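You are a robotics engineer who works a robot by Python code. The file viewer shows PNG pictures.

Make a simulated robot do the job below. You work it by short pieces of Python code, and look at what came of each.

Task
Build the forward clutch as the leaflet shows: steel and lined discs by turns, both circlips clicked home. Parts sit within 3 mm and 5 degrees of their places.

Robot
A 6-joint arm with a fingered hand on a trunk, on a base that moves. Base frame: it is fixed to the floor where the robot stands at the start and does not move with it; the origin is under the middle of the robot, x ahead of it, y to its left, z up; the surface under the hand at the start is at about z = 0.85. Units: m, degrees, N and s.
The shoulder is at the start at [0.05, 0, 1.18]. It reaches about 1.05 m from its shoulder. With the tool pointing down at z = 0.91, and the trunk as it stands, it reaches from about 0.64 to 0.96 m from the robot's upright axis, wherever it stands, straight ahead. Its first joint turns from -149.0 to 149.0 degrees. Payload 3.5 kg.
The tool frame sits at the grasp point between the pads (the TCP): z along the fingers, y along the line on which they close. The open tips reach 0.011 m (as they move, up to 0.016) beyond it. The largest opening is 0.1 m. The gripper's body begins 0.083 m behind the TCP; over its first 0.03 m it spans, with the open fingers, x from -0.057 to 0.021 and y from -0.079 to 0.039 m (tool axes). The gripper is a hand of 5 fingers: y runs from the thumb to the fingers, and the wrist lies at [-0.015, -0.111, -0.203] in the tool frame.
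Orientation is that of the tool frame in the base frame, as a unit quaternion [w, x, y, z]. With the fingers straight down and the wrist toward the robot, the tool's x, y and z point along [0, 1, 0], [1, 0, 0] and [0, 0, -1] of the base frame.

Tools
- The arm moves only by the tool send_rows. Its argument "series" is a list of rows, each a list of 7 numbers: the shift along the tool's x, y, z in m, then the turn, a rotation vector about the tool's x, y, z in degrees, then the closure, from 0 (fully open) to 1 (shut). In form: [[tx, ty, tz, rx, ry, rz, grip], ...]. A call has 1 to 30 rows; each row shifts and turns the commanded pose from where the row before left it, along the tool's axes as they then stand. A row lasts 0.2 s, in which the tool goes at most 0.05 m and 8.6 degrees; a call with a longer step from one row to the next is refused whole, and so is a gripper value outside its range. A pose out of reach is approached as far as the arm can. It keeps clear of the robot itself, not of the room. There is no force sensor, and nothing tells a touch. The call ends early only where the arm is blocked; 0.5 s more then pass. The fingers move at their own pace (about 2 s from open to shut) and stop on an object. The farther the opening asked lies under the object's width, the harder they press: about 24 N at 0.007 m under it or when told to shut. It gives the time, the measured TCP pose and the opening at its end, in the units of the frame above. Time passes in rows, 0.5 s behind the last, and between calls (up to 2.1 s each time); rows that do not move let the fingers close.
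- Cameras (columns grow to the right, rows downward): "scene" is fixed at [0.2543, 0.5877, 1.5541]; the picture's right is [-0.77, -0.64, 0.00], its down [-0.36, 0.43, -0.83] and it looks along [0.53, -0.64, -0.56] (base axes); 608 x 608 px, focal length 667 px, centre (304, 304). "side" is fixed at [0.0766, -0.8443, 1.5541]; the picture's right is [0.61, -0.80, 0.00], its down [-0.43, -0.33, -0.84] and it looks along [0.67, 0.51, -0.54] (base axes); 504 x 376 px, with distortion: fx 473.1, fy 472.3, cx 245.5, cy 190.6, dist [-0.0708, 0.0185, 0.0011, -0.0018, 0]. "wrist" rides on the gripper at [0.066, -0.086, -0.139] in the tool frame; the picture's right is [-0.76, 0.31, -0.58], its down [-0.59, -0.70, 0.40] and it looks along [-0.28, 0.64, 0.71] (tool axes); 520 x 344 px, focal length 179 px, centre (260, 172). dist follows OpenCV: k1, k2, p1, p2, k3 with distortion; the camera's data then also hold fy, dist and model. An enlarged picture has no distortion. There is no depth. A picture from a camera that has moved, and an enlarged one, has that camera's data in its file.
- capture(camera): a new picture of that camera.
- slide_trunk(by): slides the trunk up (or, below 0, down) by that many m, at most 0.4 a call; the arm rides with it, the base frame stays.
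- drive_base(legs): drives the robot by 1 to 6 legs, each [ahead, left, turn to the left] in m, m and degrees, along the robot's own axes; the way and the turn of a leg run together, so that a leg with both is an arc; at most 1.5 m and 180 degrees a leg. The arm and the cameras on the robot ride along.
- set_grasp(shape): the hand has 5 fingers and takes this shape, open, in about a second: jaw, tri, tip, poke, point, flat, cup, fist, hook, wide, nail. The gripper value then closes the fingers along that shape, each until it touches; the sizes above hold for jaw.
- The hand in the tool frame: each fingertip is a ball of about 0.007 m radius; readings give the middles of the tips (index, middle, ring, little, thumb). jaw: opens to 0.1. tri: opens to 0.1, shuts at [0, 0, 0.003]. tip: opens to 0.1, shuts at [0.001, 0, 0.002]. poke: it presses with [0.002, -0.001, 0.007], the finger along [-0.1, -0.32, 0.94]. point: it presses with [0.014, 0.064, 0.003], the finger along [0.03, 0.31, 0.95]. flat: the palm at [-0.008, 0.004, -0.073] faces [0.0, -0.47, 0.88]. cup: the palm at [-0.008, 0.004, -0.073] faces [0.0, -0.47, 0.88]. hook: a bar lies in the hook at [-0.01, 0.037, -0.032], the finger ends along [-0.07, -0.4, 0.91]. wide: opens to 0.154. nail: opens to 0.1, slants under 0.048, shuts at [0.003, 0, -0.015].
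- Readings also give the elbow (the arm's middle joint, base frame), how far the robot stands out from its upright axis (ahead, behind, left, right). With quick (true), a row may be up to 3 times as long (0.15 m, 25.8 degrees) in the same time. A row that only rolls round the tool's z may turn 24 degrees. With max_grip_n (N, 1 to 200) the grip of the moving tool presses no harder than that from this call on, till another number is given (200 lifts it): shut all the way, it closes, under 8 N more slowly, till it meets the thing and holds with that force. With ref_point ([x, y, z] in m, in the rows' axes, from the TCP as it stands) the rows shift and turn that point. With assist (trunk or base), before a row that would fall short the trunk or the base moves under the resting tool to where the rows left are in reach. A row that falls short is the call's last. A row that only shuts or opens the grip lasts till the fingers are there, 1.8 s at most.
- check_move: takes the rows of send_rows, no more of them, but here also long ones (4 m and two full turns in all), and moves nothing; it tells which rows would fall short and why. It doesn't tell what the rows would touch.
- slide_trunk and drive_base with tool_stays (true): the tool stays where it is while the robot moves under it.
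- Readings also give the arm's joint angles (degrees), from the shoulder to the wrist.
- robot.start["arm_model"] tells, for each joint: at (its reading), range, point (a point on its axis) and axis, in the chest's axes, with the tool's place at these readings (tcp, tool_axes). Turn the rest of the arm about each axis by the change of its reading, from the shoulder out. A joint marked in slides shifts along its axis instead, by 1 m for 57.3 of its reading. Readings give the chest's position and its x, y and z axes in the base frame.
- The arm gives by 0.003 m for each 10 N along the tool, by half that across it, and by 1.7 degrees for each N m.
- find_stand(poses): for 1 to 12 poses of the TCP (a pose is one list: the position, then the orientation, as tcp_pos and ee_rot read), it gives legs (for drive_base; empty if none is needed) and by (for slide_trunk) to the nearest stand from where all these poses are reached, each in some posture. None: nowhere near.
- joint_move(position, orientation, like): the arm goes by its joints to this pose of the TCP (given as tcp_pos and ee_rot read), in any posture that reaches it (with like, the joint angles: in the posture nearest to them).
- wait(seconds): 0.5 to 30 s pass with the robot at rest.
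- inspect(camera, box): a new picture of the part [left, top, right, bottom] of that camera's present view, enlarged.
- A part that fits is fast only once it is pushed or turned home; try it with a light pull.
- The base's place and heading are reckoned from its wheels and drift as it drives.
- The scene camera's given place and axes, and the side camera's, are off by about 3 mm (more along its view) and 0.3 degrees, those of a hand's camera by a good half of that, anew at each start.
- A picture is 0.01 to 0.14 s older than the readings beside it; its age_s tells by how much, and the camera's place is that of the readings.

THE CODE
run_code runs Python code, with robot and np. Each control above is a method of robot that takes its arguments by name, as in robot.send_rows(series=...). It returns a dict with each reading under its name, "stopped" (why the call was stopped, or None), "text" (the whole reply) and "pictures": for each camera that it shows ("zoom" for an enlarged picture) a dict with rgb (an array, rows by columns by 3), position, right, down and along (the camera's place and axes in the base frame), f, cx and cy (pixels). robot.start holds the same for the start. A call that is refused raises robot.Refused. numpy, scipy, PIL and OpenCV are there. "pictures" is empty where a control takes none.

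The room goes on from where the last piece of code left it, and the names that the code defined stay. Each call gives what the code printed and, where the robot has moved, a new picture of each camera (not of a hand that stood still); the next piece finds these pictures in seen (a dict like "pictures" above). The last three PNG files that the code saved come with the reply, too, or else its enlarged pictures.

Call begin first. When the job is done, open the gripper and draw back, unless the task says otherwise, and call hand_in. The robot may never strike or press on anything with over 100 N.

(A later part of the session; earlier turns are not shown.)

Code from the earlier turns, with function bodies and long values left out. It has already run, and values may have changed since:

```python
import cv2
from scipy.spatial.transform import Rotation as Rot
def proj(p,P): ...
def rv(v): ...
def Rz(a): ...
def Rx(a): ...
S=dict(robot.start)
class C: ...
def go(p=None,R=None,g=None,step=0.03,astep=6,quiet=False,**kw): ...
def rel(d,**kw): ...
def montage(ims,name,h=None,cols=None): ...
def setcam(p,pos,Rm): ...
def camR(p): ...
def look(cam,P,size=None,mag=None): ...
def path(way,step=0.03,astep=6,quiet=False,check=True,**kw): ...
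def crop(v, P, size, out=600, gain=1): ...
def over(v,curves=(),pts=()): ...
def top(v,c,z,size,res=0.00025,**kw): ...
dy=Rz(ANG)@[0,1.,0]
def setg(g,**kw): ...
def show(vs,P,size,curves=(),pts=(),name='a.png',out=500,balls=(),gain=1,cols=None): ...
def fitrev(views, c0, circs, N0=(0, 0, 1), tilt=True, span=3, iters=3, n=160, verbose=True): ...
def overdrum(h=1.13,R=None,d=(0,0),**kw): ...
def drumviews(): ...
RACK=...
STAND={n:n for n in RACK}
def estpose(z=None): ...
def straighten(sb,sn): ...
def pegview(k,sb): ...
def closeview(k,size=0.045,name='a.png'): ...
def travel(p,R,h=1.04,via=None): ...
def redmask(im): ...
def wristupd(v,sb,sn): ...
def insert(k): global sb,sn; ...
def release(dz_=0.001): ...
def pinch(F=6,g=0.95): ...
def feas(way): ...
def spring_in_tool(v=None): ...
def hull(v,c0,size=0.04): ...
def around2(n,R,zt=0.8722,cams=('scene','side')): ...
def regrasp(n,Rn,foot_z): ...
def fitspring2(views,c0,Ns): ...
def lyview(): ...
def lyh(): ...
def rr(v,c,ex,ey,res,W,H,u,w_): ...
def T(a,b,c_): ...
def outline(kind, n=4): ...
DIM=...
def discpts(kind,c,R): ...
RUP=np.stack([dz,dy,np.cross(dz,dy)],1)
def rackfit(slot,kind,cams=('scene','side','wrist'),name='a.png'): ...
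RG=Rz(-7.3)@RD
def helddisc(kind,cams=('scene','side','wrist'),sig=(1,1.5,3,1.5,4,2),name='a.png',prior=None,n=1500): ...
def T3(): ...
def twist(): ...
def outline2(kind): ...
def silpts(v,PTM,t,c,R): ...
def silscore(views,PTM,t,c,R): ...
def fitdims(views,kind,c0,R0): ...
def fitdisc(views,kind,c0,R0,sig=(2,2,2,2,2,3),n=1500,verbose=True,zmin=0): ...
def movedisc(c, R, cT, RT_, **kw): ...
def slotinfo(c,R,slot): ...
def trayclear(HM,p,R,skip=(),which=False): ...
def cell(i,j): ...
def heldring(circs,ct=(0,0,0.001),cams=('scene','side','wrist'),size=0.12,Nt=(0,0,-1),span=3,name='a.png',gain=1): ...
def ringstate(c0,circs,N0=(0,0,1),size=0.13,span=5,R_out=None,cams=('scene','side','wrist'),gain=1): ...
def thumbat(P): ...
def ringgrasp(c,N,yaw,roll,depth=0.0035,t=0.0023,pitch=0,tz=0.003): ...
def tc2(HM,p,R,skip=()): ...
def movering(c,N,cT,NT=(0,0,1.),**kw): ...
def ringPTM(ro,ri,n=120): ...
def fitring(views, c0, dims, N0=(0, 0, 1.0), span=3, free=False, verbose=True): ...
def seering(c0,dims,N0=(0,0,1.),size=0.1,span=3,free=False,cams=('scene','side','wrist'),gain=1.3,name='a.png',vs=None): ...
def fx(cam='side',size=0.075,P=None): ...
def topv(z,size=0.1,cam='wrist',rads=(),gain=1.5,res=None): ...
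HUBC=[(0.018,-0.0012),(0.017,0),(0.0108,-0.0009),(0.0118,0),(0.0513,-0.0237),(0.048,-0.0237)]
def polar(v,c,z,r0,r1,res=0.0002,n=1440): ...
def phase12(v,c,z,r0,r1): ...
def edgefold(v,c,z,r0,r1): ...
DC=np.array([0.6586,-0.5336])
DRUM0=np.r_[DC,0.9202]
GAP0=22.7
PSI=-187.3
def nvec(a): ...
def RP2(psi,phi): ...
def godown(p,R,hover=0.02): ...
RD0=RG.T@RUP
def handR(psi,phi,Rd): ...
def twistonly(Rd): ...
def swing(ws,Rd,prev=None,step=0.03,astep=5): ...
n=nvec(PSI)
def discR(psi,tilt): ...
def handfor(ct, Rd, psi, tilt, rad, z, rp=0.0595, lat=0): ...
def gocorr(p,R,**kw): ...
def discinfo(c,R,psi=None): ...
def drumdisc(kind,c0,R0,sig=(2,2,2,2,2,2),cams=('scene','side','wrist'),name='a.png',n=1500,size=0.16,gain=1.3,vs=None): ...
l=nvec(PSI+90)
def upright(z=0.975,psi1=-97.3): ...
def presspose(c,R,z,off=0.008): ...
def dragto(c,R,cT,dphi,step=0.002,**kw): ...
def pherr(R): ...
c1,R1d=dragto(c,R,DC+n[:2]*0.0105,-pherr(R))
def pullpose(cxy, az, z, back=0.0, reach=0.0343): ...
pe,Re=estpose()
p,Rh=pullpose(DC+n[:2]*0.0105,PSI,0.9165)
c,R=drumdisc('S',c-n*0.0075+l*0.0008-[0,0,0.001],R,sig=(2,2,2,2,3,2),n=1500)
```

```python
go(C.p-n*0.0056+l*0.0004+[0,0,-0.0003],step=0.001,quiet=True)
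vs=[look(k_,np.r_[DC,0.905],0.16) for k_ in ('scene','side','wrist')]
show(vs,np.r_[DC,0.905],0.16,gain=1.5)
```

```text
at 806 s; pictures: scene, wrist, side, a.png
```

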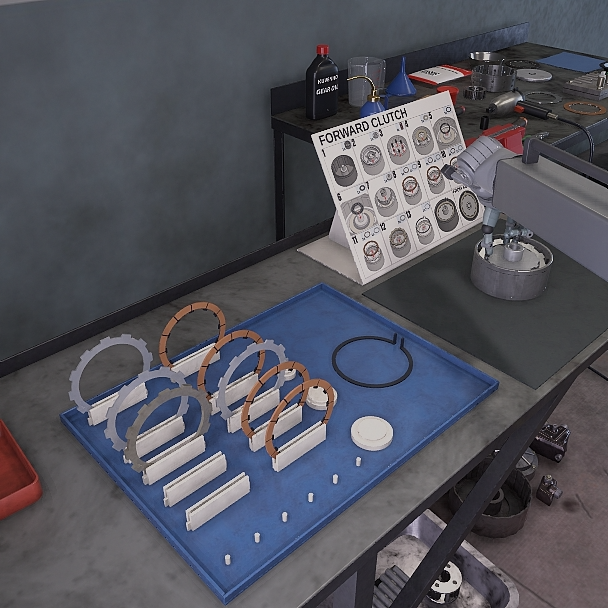

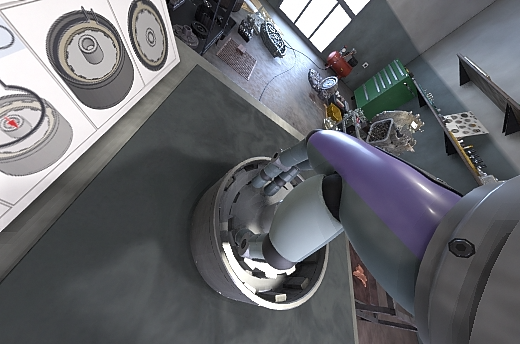

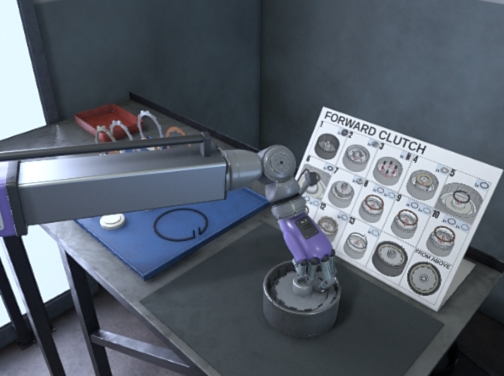

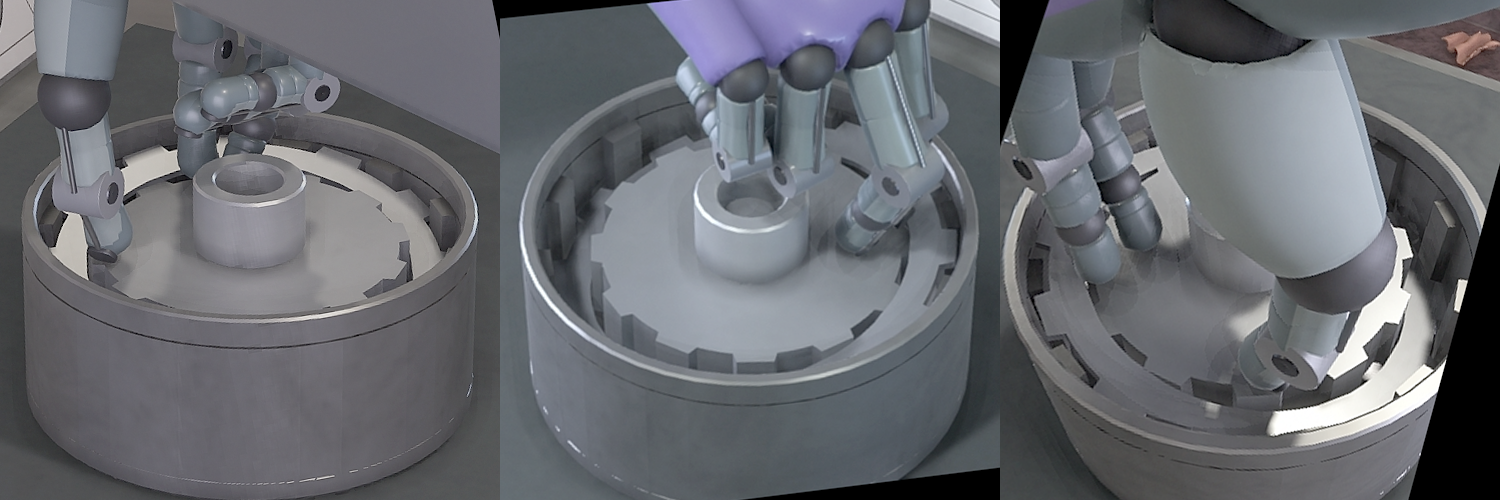

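```python
rel(n*0.003+[0,0,0.002],quiet=True)
rel([0,0,0.05],step=0.012,quiet=True)
overdrum()
DVS=drumviews()
def tiltR(azhigh,tilt,phase): return rv(nvec(azhigh-90)*tilt)@Rz(phase)@np.eye(3)
R0=tiltR(-45,9,GAP0+150)
c,R=drumdisc('S',np.r_[DC,0.900],R0,sig=(0.5,0.5,3,3,3,1.5),n=2500,vs=DVS,gain=1.6)
N=R[:,2];print('tilt',np.degrees(np.arccos(abs(N[2]))),'high at',np.degrees(np.arctan2(-N[1]*np.sign(N[2]),-N[0]*np.sign(N[2]))))
ch,Nh=fitrev(DVS,np.r_[DC,0.931],HUBC,span=2)
montage([top(DVS[2],DC,0.9072,0.15,res=0.00016,gain=1.6)],'b.png')
```

```text
t 810.4 p [ 0.6445 -0.6161  0.9755] err mm [-2.2 -0.6  0. ] rot err [ 0.24 -0.2  -0.28] gap 0.0451 q [47.3, 91.4, 0.0, 18.1, 1.1, -68.4, -2.2] 
locate n 8 res 0.18 tool-cmd mm [-2.53 -1.37 -0.93] deg [ 0.38 -0.19 -0.09]
disc c [ 0.6588 -0.5337  0.8985] N [-0.1193  0.1667  0.9788] x [-0.  -0.  -1.5  3.3  1.   0.5] score [0.194 0.193 0.193 0.189]
disc: d -0.2 lat 0.1 z 0.8985 tilt(near up) -8.0 roll 8.6 phase err 0.9 (az 173.6)
tilt 11.826793967593163 high at -54.418708262565254
fit c [ 0.659  -0.5342  0.9308] N [-0.0068  0.0064  1.    ] tilt deg 0.54 score [0.241 0.241 0.241 0.241 0.241]
at 810 s; pictures: scene, wrist, side, a.png, b.png
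```

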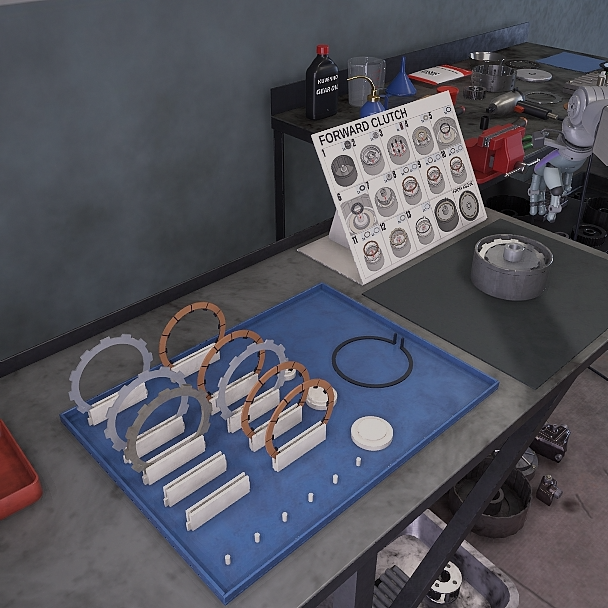

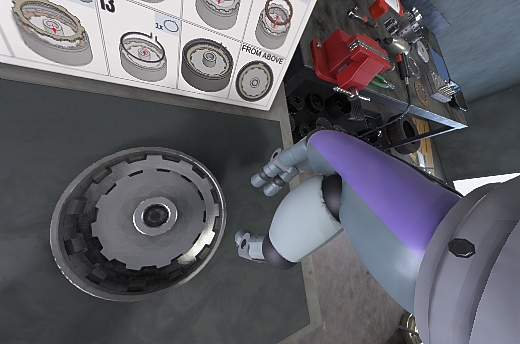

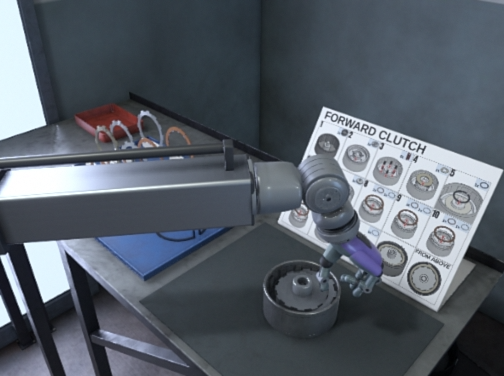

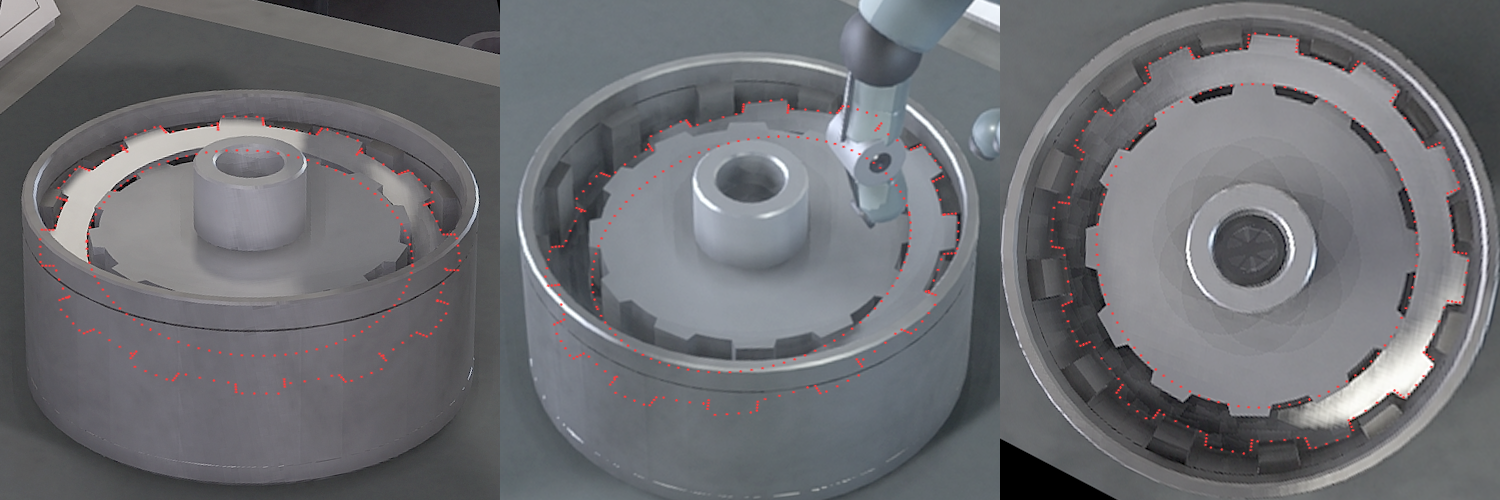

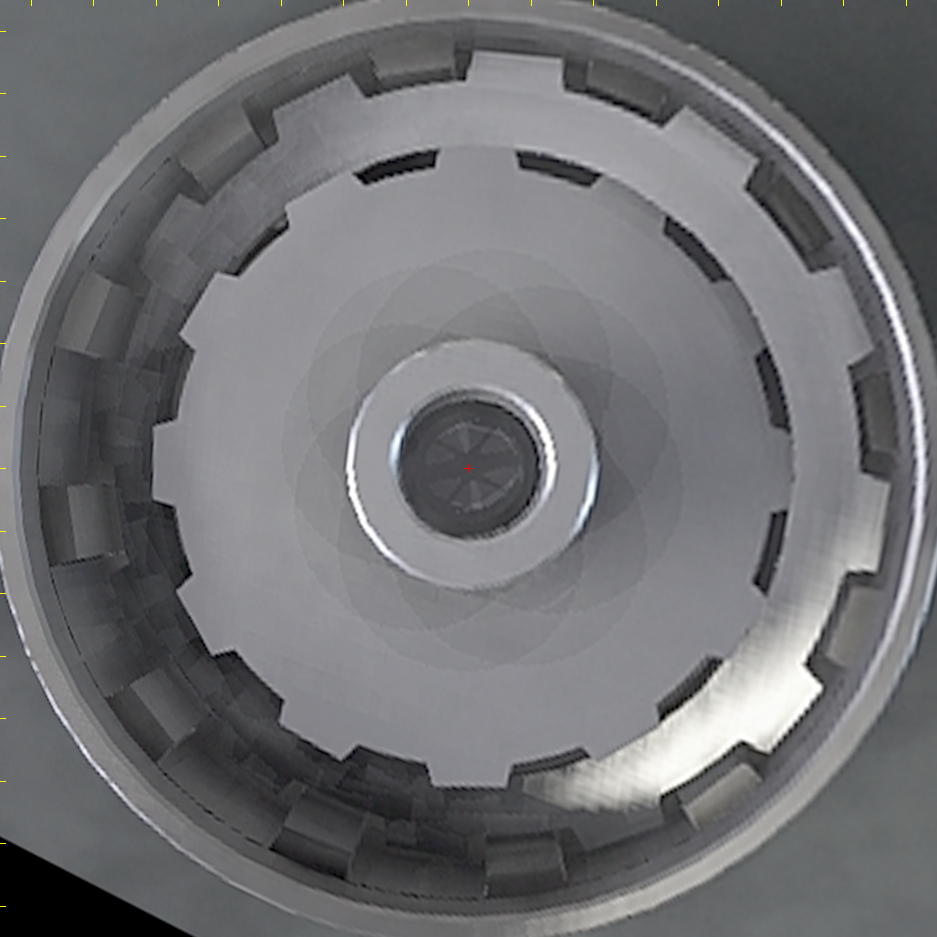

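```python
def fingerpose(az,rad,z,pitch=6):
    Rh=RP2(az,0)@Rx(pitch)
    return np.r_[DC,z]+nvec(az)*rad-Rh@np.array([0,0.0475,0.0032]),Rh
setg(0.2);print(setg(0.2)[[0,1,4]].ravel()*1000)
p,Rh=fingerpose(-54,0.0555,0.9175,-7)
print('thumb',p+Rh@[0,-0.048,0.003])
go(p+[0,0,0.035],Rh,quiet=True)
gocorr(p+[0,0,0.004],Rh,step=0.008,quiet=True)
gocorr(p,Rh,step=0.004,quiet=True)
P_=np.r_[DC,0.905]
ims=[fx('side',0.16,P_),fx('scene',0.16,P_)]
rel(nvec(-54)*0.0012+[0,0,-0.0045],step=0.001)
ims+=[fx('side',0.16,P_),fx('scene',0.16,P_)]
montage(ims,'a.png',cols=2)
```

```text
[  9.5  47.5   3.2  -7.6  47.7   4.1   0.6 -46.5   2.6]
thumb [ 0.6355 -0.5018  0.9061]
t 816.3 p [ 0.6622 -0.5405  0.9182] err mm [-2.5  0.4  9.4] rot err [ 1.53  0.67 -0.48] gap 0.0803 q [40.3, 84.2, 0.0, 12.1, -13.3, -43.2, 20.3]
at 816 s; pictures: scene, wrist, side, a.png
```

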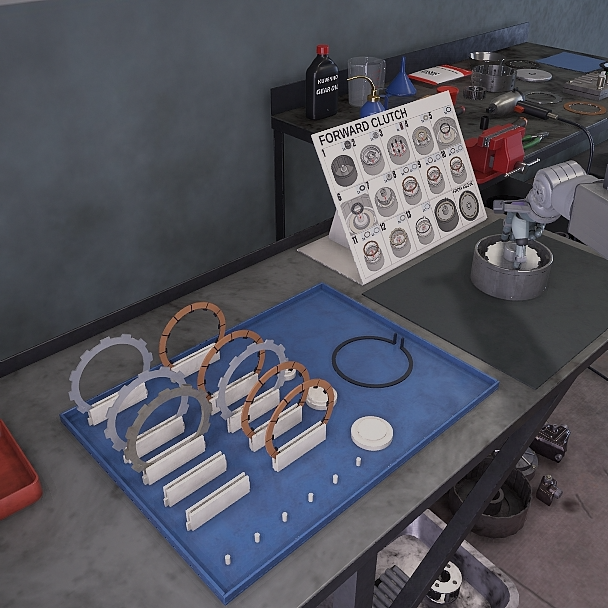

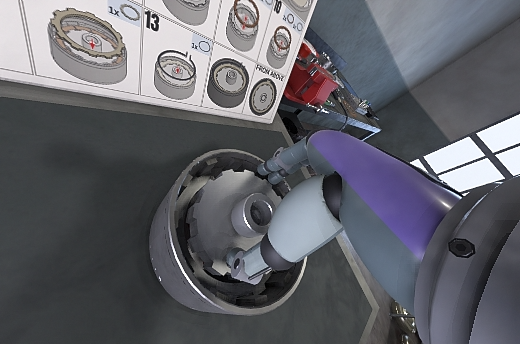

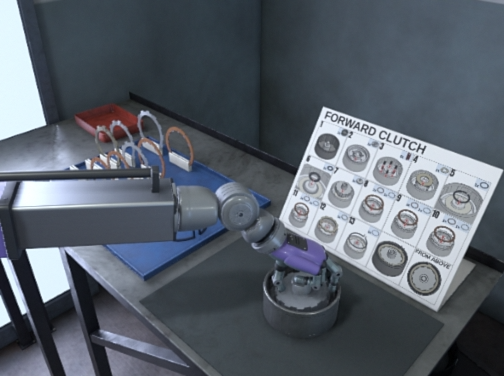

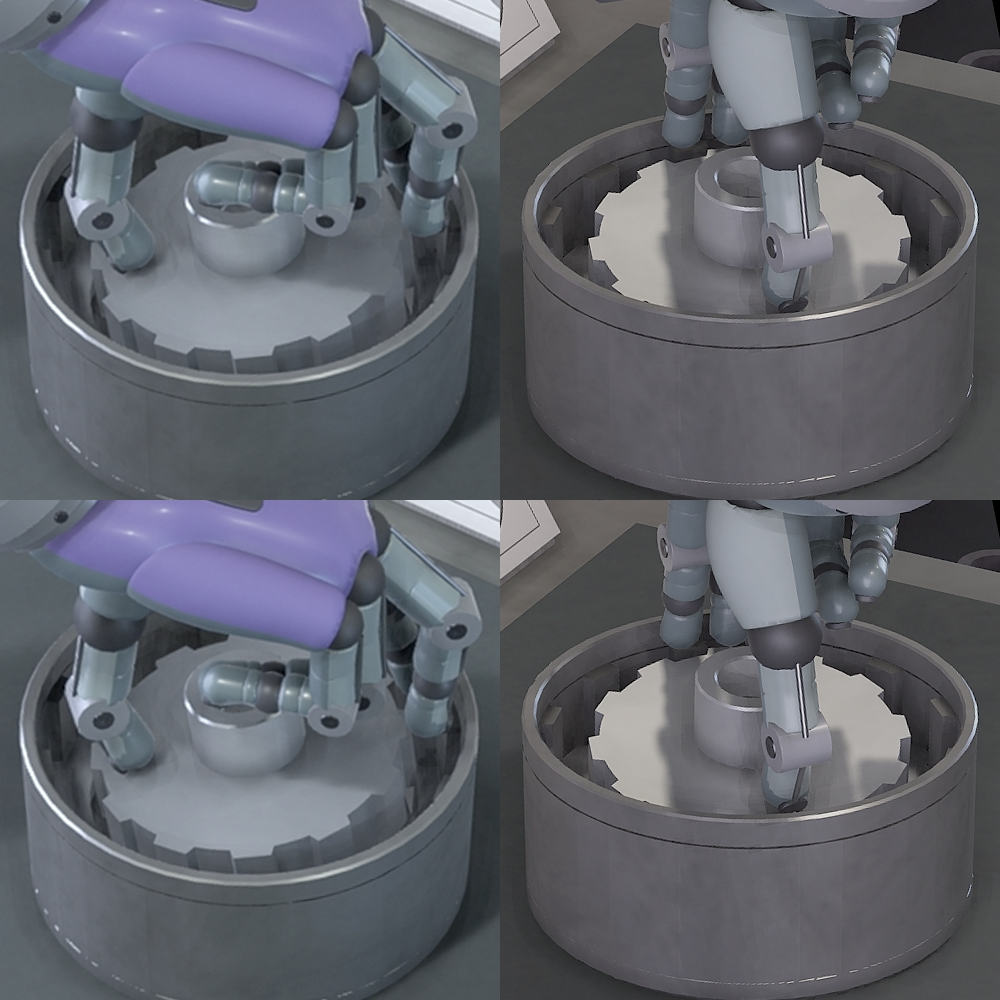

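```python
rel([0,0,0.02],step=0.005,quiet=True)
rel([0,0,0.04],step=0.015,quiet=True)
overdrum()
DVS=drumviews()
ch,Nh=fitrev(DVS,np.r_[DC,0.931],HUBC,span=2)
fitrev(DVS,DRUM0,[(0.073,-0.001),(0.072,0),(0.0685,0),(0.0675,-0.001)],tilt=False,span=1.5)
print('hub phase',phase12(DVS[2],ch,0.907,0.049,0.0508))
montage([top(DVS[2],DC,0.885,0.15,res=0.00016,gain=2.0,rads=(0.0523,0.0628))],'b.png')
```

```text
t 820.4 p [ 0.6445 -0.6158  0.9745] err mm [-2.2 -0.3 -1. ] rot err [ 0.11 -0.16 -0.01] gap 0.0805 q [47.2, 91.4, 0.0, 18.1, 1.2, -68.4, -2.5] 
locate n 8 res 0.19 tool-cmd mm [-1.66 -0.87 -0.97] deg [ 0.25 -0.23  0.25]
fit c [ 0.6589 -0.5343  0.9307] N [0.0054 0.0028 1.    ] tilt deg 0.35 score [0.242 0.242 0.242 0.242 0.242]
fit c [ 0.6587 -0.5337  0.9202] N [0. 0. 1.] tilt deg 0.0 score [0.264 0.264 0.264 0.264 0.264]
hub phase (np.float64(-1.0468880704717338), np.float64(0.28824735988411854))
at 820 s; pictures: scene, wrist, side, b.png
```

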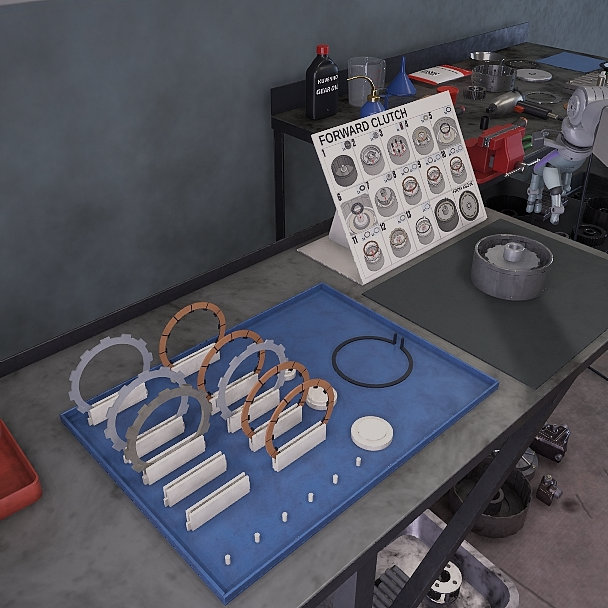

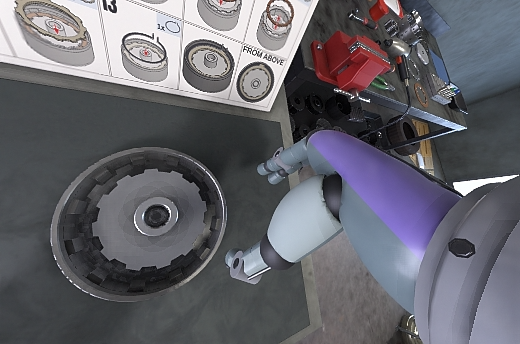

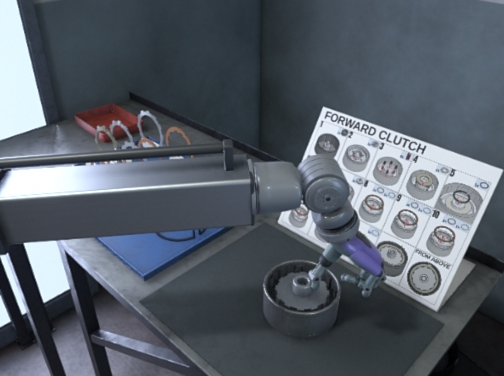

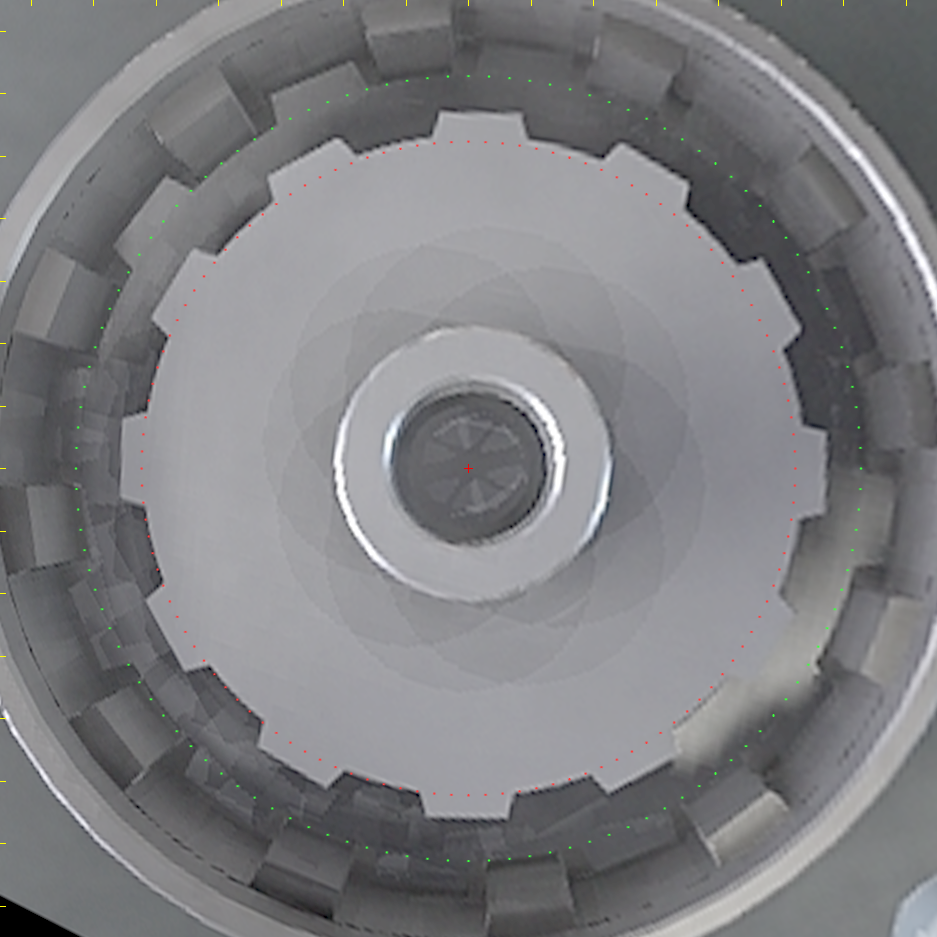

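```python
def unwrap(v,r_,z0=0.876,z1=0.922,res=0.0002,n=1440,gain=2.0,marks=()):
    th=np.radians(GAP0-30)+np.arange(n)*2*np.pi/n;zs=np.arange(z1,z0,-res)
    P=np.stack([DC[0]+r_*np.cos(th)+0*zs[:,None],DC[1]+r_*np.sin(th)+0*zs[:,None],zs[:,None]+0*th],-1)
    uv=(proj(v,P.reshape(-1,3)).reshape(len(zs),n,2)-.5).astype(np.float32)
    im=cv2.remap(v['rgb'],uv[...,0],uv[...,1],cv2.INTER_CUBIC);im=np.ascontiguousarray((255*np.clip(im/160.,0,1)**(1/gain*1.3)).astype(np.uint8))
    for z in np.arange(0.88,0.921,0.005):
        y=int((z1-z)/res);cv2.line(im,(0,y),(10,y),(255,255,0));cv2.putText(im,'%d'%round(z*1000),(12,y+4),0,0.35,(255,255,0))
    for z in marks:
        y=int((z1-z)/res)
        for x in range(0,n,12): im[y,x:x+2]=(255,0,0)
    return im
def wristfix(v):
    c,_=fitrev([v],DRUM0,[(0.073,-0.001),(0.072,0),(0.0685,0),(0.0675,-0.001)],tilt=False,span=1,verbose=False)
    d=DRUM0-c;d[2]*=0;print('wrist fix',np.round((DRUM0-c)*1000,2));return setcam(v,v['position']+d,camR(v))
v=wristfix(DVS[2])
montage([unwrap(v,0.0632,marks=(0.885,)),unwrap(v,0.067,marks=(0.885,))],'a.png',cols=1)
c,R=fitdisc([v],'S',np.r_[DC,0.884],Rz(GAP0+150),sig=(0.4,0.4,2,1.5,1.5,1.5),n=1500);discinfo(c,R)
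```

```text
wrist fix [ 0.24 -0.13  0.92]
disc c [ 0.6591 -0.5345  0.8851] N [-0.0088  0.0004  1.    ] x [-0.6  0.8  1.1 -0.   0.5  0. ] score [0.214 0.214 0.214 0.214]
disc: d -0.6 lat 0.8 z 0.8851 tilt(near up) -0.5 roll -0.0 phase err 0.0 (az 172.7)
at 820 s; pictures: a.png
```

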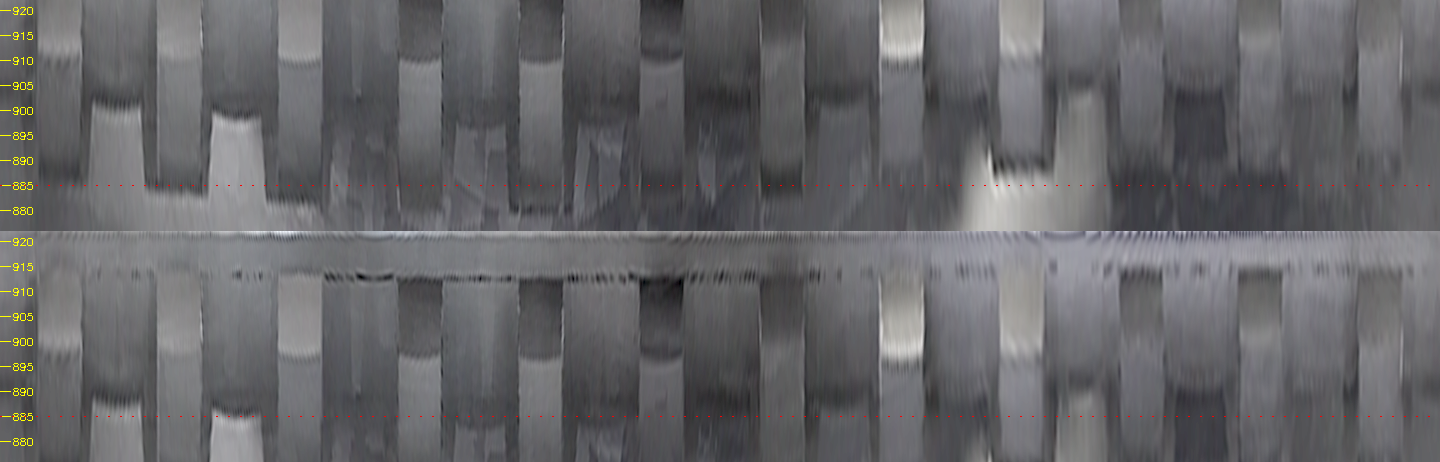

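```python
def rackfit2(slot,kind,cams=('scene','side','wrist'),name='a.png',dims=False):
    c0=np.r_[RACK[slot],0.917 if kind=='L' else 0.9222]
    vs=[look(k_,c0,0.15) for k_ in cams]
    c,R=fitdisc(vs,kind,c0,RUP,sig=(1,2,1.5,1.5,2,2 if kind!='L' else 8),zmin=0.89,n=2500)
    if dims: fitdims(vs,kind,c,R);c,R=fitdisc(vs,kind,c,R,sig=(.5,.5,.5,.5,.5,.5),zmin=0.89,n=300)
    montage([over(crop(v,c,0.15,500,1.2),[silpts(v,outline2(kind),DIM[kind]['t'],c,R)[0]]) for v in vs],name)
    ph=np.degrees(np.arctan2(R[:,0]@dy,R[2,0]));print('phase',ph,'lean',np.degrees(np.arcsin(R[2,2])))
    return c,R
setg(0.75,max_grip_n=200)
travel(np.r_[RACK['L1'],1.03]+dy*(-0.02),RG,h=1.04)
cd,Rd_=rackfit2('L1','L',dims=True)
```

```text
disc c [0.679  0.0787 0.9173] N [-0.9923  0.1235 -0.0023] x [ 0.3 -1.8 -0.5  0.2 -0.1  0.5] score [0.185 0.183 0.183 0.183]
0.19464725994852886 {'ri': 52.28, 'ro': 62.7, 'rt': 48.8, 'w': 10.28, 't': 1.88} [ 0.31 -0.15  0.05 -0.26  0.01 -1.31]
disc c [0.679  0.0783 0.9173] N [-0.9916  0.1291  0.0037] x [-0.1 -0.3 -0.1 -0.3  0.4 -1.8] score [0.229 0.229 0.229 0.228]
phase -1.1768736907883655 lean 0.21379940964232125
at 829 s; pictures: scene, wrist, side, a.png
```

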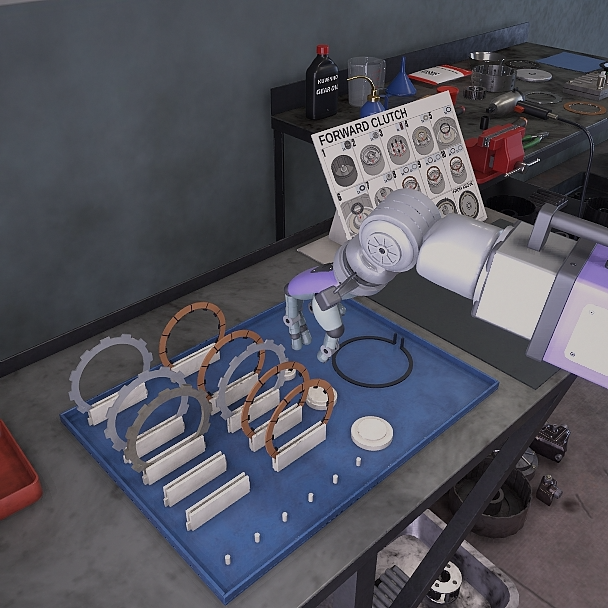

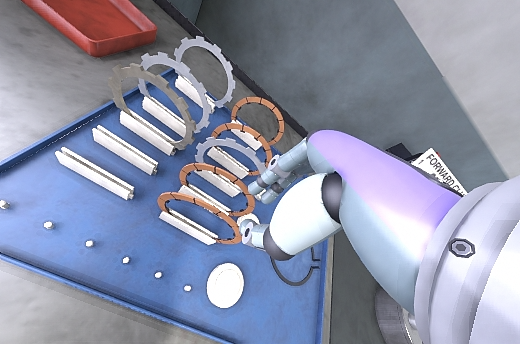

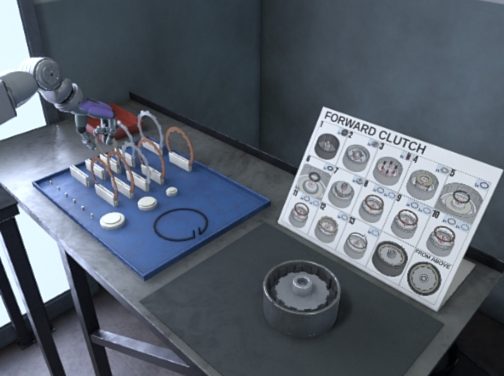

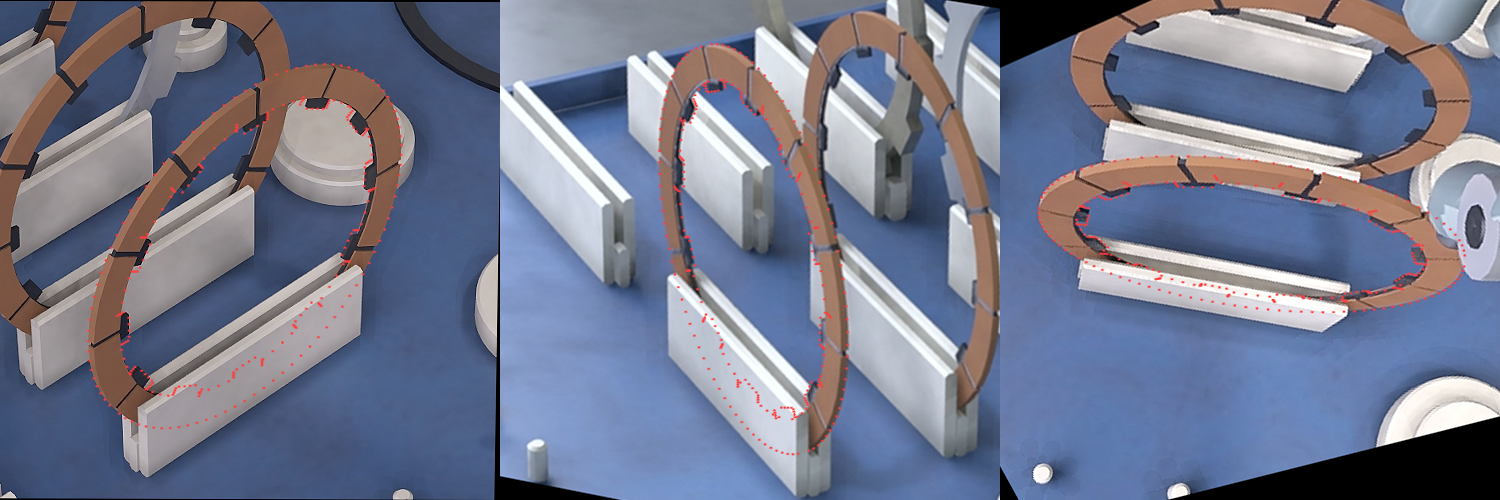

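```python
DIM['L']=dict(ri=0.0523,ro=0.0624,rt=0.0488,w=0.0103,t=0.0028)
def pick(cd,Rd_,kind,rp):
    up=np.cross(Rd_[:,2],dy);up=up*np.sign(up[2])/np.linalg.norm(up)
    godown(cd+up*rp+[0,0,0.0033],RG,hover=0.025)
    print(setg(1.0,max_grip_n=200)[[0,1,4]].ravel()*1000,S['finger_gap'],S['t'])
    pe,Re=estpose();Rd0=Re.T@Rd_
    rel([0,0,0.04],step=0.008,quiet=True)
    Rp=rv([3,0,8])@Rd0
    c,R,ct,Rd,vs=helddisc(kind,prior=(np.array([0,0,0.0033])+rv([3,0,0])@[0,0,rp],Rp),sig=(1,1.5,3,5,4,2.5))
    return c,R,ct,Rd
c,R,ct,Rd=pick(cd,Rd_,'L',0.0568)
```

```text
at [-0.2 -0.2 -0.1]
[ 8.3  7.5  2.2 -8.3  6.   3.9  0.3 -4.7  1. ] 0.0002 833.3
disc c [0.6729 0.079  0.9582] N [-0.9506  0.2887  0.1144] x [ 0.3 -0.5  3.7 -1.6  3.5 -0.6] score [0.208 0.208 0.208 0.208]
in tool [ 0.0578 -6.711  59.5461] rot [6.4454 1.7325 9.4292] [ 8.7  8.3  2.1 -8.   5.   2.6  0.8 -5.4  1.9]
at 835 s; pictures: scene, wrist, side, a.png
```

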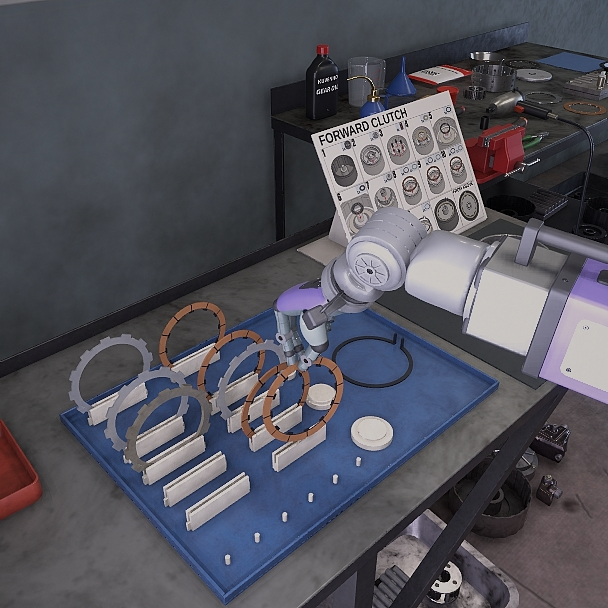

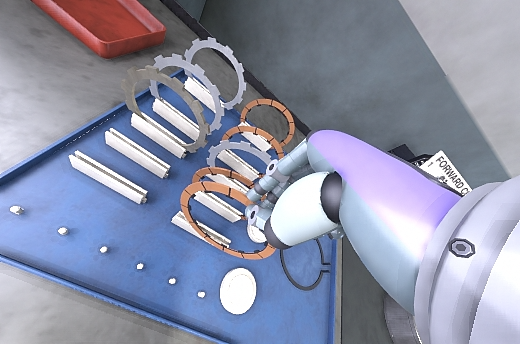

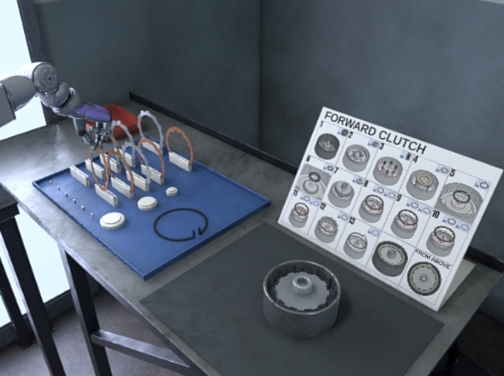

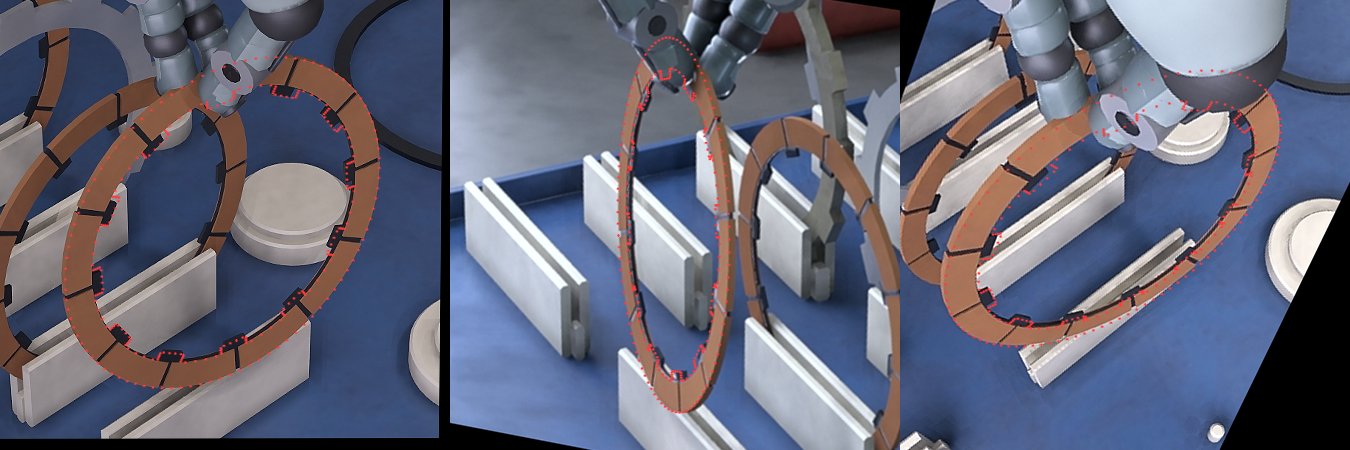

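```python
def carry(kind,ct,Rd,psi,rp):
    global PSI,n,l,GAP0
    PSI=psi;n=nvec(psi);l=nvec(psi+90)
    rr_=Rot.from_matrix(Rd@RD0.T).as_rotvec(degrees=True);tw=0.5*rr_[2]+0.5*7
    Rt_=rv([0,0,tw])@RD0
    go([C.p[0],C.p[1],1.125],step=0.02,quiet=True)
    W=[((0.72,-0.06,1.12),-30,0),((0.70,-0.2,1.09),-70,0),((0.66,-0.36,1.07),-110,10),((0.62,-0.45,1.05),-145,35),((0.59,-0.5,1.03),psi+17,58),(tuple(np.r_[DC,0.99]+n*0.084),psi,81)]
    path(swing(W,Rt_),step=0.03,astep=5)
    Rp=rv([-10,rr_[1],tw])@RD0
    c,R,ct,Rd,vs=helddisc(kind,prior=(np.array([0,0,0.003])-Rp[:,0]*rp,Rp),sig=(2,3,5,5,6,3),n=2500)
    discinfo(c,R);return c,R,ct,Rd
GAPS=22.7;GAPH=14.0;GAP0=GAPH
STAND['L1']=None
c,R,ct,Rd=carry('L',ct,Rd,-196.0,0.0568)
```

```text
t 848.0 p [ 0.5752 -0.511   0.9908] err mm [-2.7 -0.6  0.8] rot err [ 0.28  0.19 -0.23] gap 0.0025 q [50.2, 84.9, 0.0, 4.7, 25.6, -47.0, 130.4] 
disc c [ 0.6335 -0.5262  0.9804] N [0.1951 0.0261 0.9804] x [ 0.4 -3.6  9.3  4.8  9.3 -0.1] score [0.211 0.211 0.21  0.208]
in tool [-1.2233  0.3614 60.2765] rot [-1.2238  2.0125  3.4812] [ 5.5  6.6  1.4 -9.2  6.2  4.6 -2.4 -6.8  2. ]
disc: d 26.1 lat -0.2 z 0.9804 tilt(near up) 10.4 roll 4.5 phase err -2.3 (az 161.7)
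at 848 s; pictures: scene, wrist, side, a.png
```

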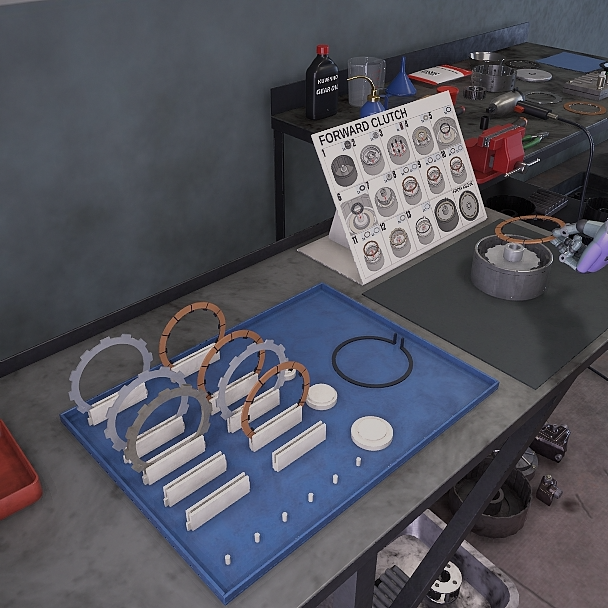

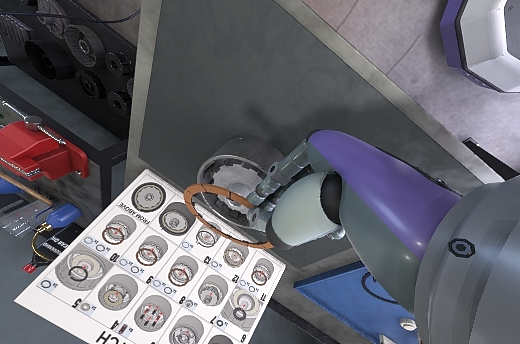

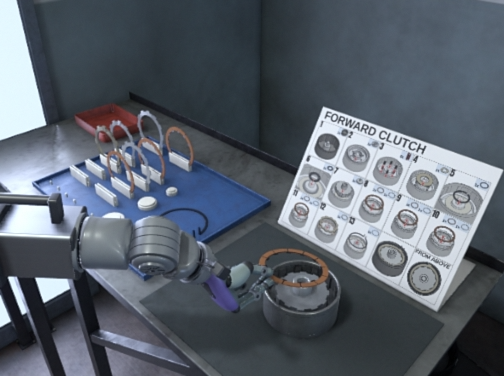

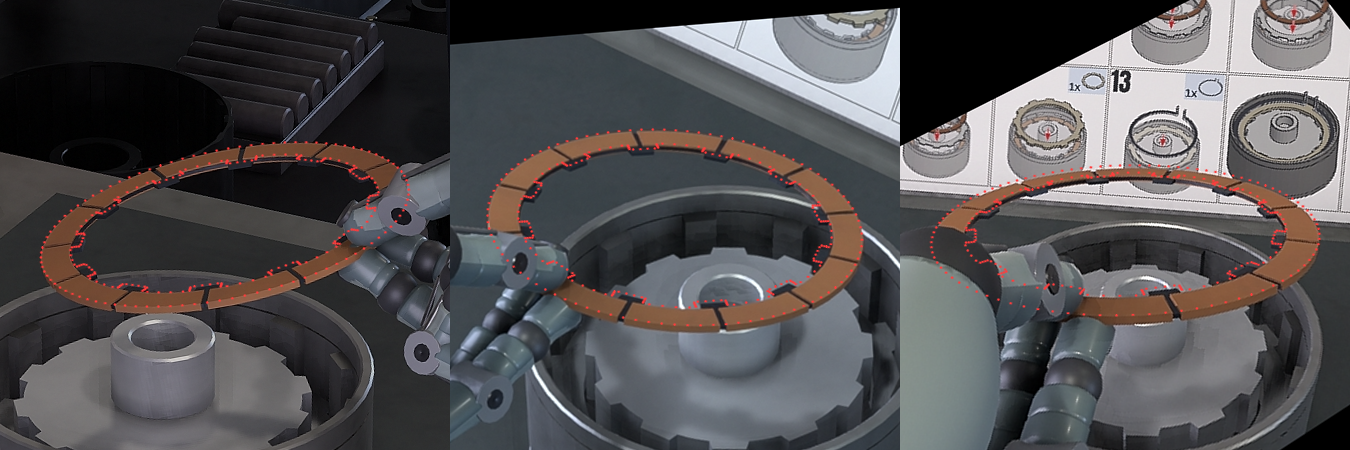

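```python
p,Rh=handfor(ct,Rd,PSI,11,0.079,0.965,rp=0.0568)
gocorr(p,Rh,step=0.01,astep=3,quiet=True)
rel([0,0,-0.028],step=0.007,quiet=True)
c,R,ct,Rd,vs=helddisc('L',prior=(ct,Rd),sig=(1.5,2,3,3,3,2));discinfo(c,R)
```

```text
disc c [ 0.6372 -0.5276  0.9255] N [ 0.1787 -0.063   0.9819] x [-0.1 -0.2  0.1 -0.8 -0.1 -0.4] score [0.19  0.188 0.188 0.188]
in tool [-1.4568  0.2873 60.3426] rot [-1.2788  2.4328  4.2065] [ 5.5  6.6  1.4 -9.4  3.6  3.2 -2.4 -6.8  2. ]
disc: d 22.3 lat 0.1 z 0.9255 tilt(near up) 10.9 roll -0.6 phase err -0.6 (az 163.4)
at 850 s; pictures: scene, wrist, side, a.png
```

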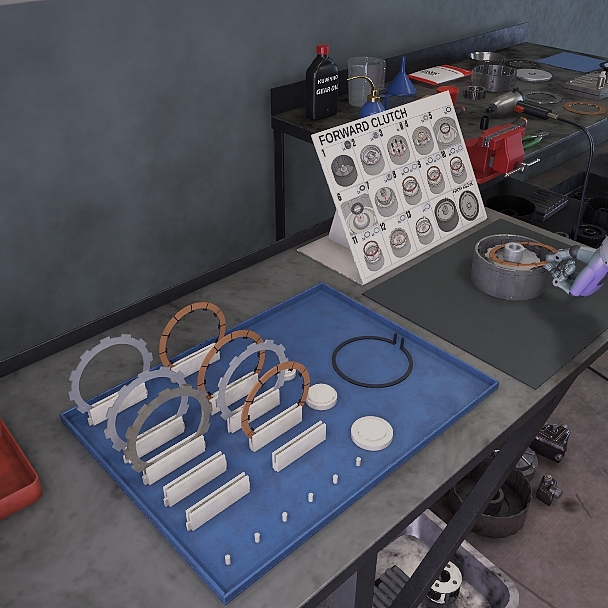

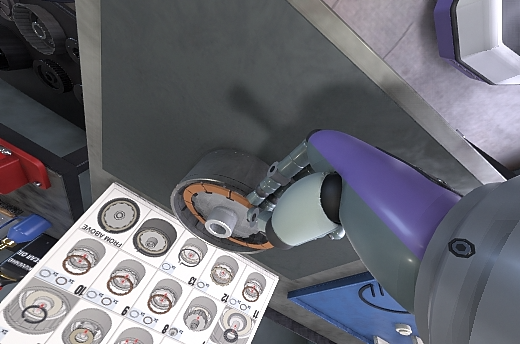

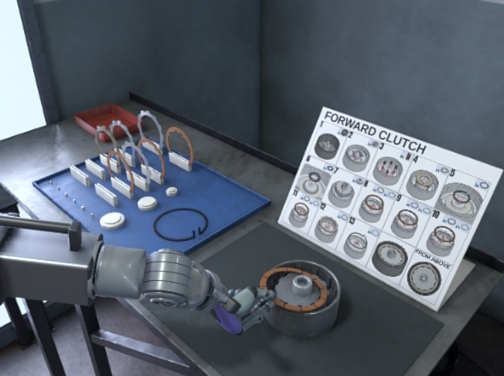

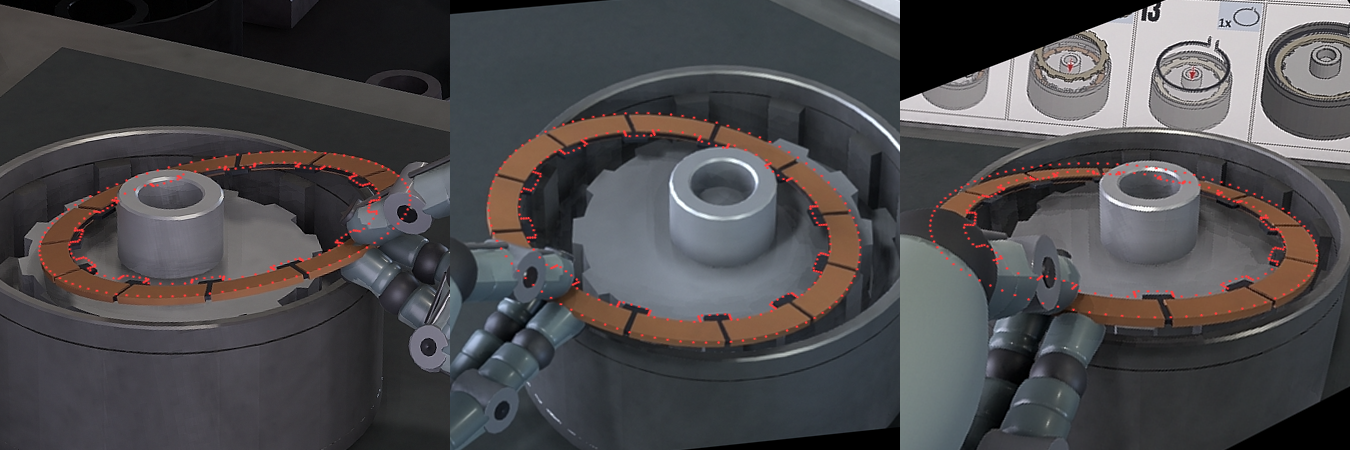

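```python
def lview(v):
    a=v['rgb'].astype(np.float32);g=np.exp(np.log(a[...,2]+15)-0.8*np.clip(np.log((a[...,0]+15)/(a[...,2]+15))-0.1,0,None))-15
    w={k_:v[k_] for k_ in v if k_ not in('gx','gy')};w['rgb']=np.repeat(np.clip(g,0,255)[...,None],3,2).astype(np.uint8);return w
_fitdisc=fitdisc
def fitdisc(views,kind,*a,**k): return _fitdisc([lview(v) for v in views] if kind=='L' else views,kind,*a,**k)
rel([0,0,-0.0045],step=0.002,quiet=True)
setg(0.84)
rel(n*0.025,step=0.005,quiet=True)
c,R=drumdisc('L',c-[0,0,0.0045],R,sig=(2,2,2,2,2,2))
```

```text
disc c [ 0.6368 -0.5265  0.9194] N [ 0.164  -0.0562  0.9849] x [ 0.4 -0.9 -1.7  0.1  1.   1.5] score [0.206 0.206 0.206 0.206]
disc: d 23.0 lat -0.8 z 0.9194 tilt(near up) 10.0 roll -0.5 phase err 0.8 (az 164.8)
at 854 s; pictures: scene, wrist, side, a.png
```

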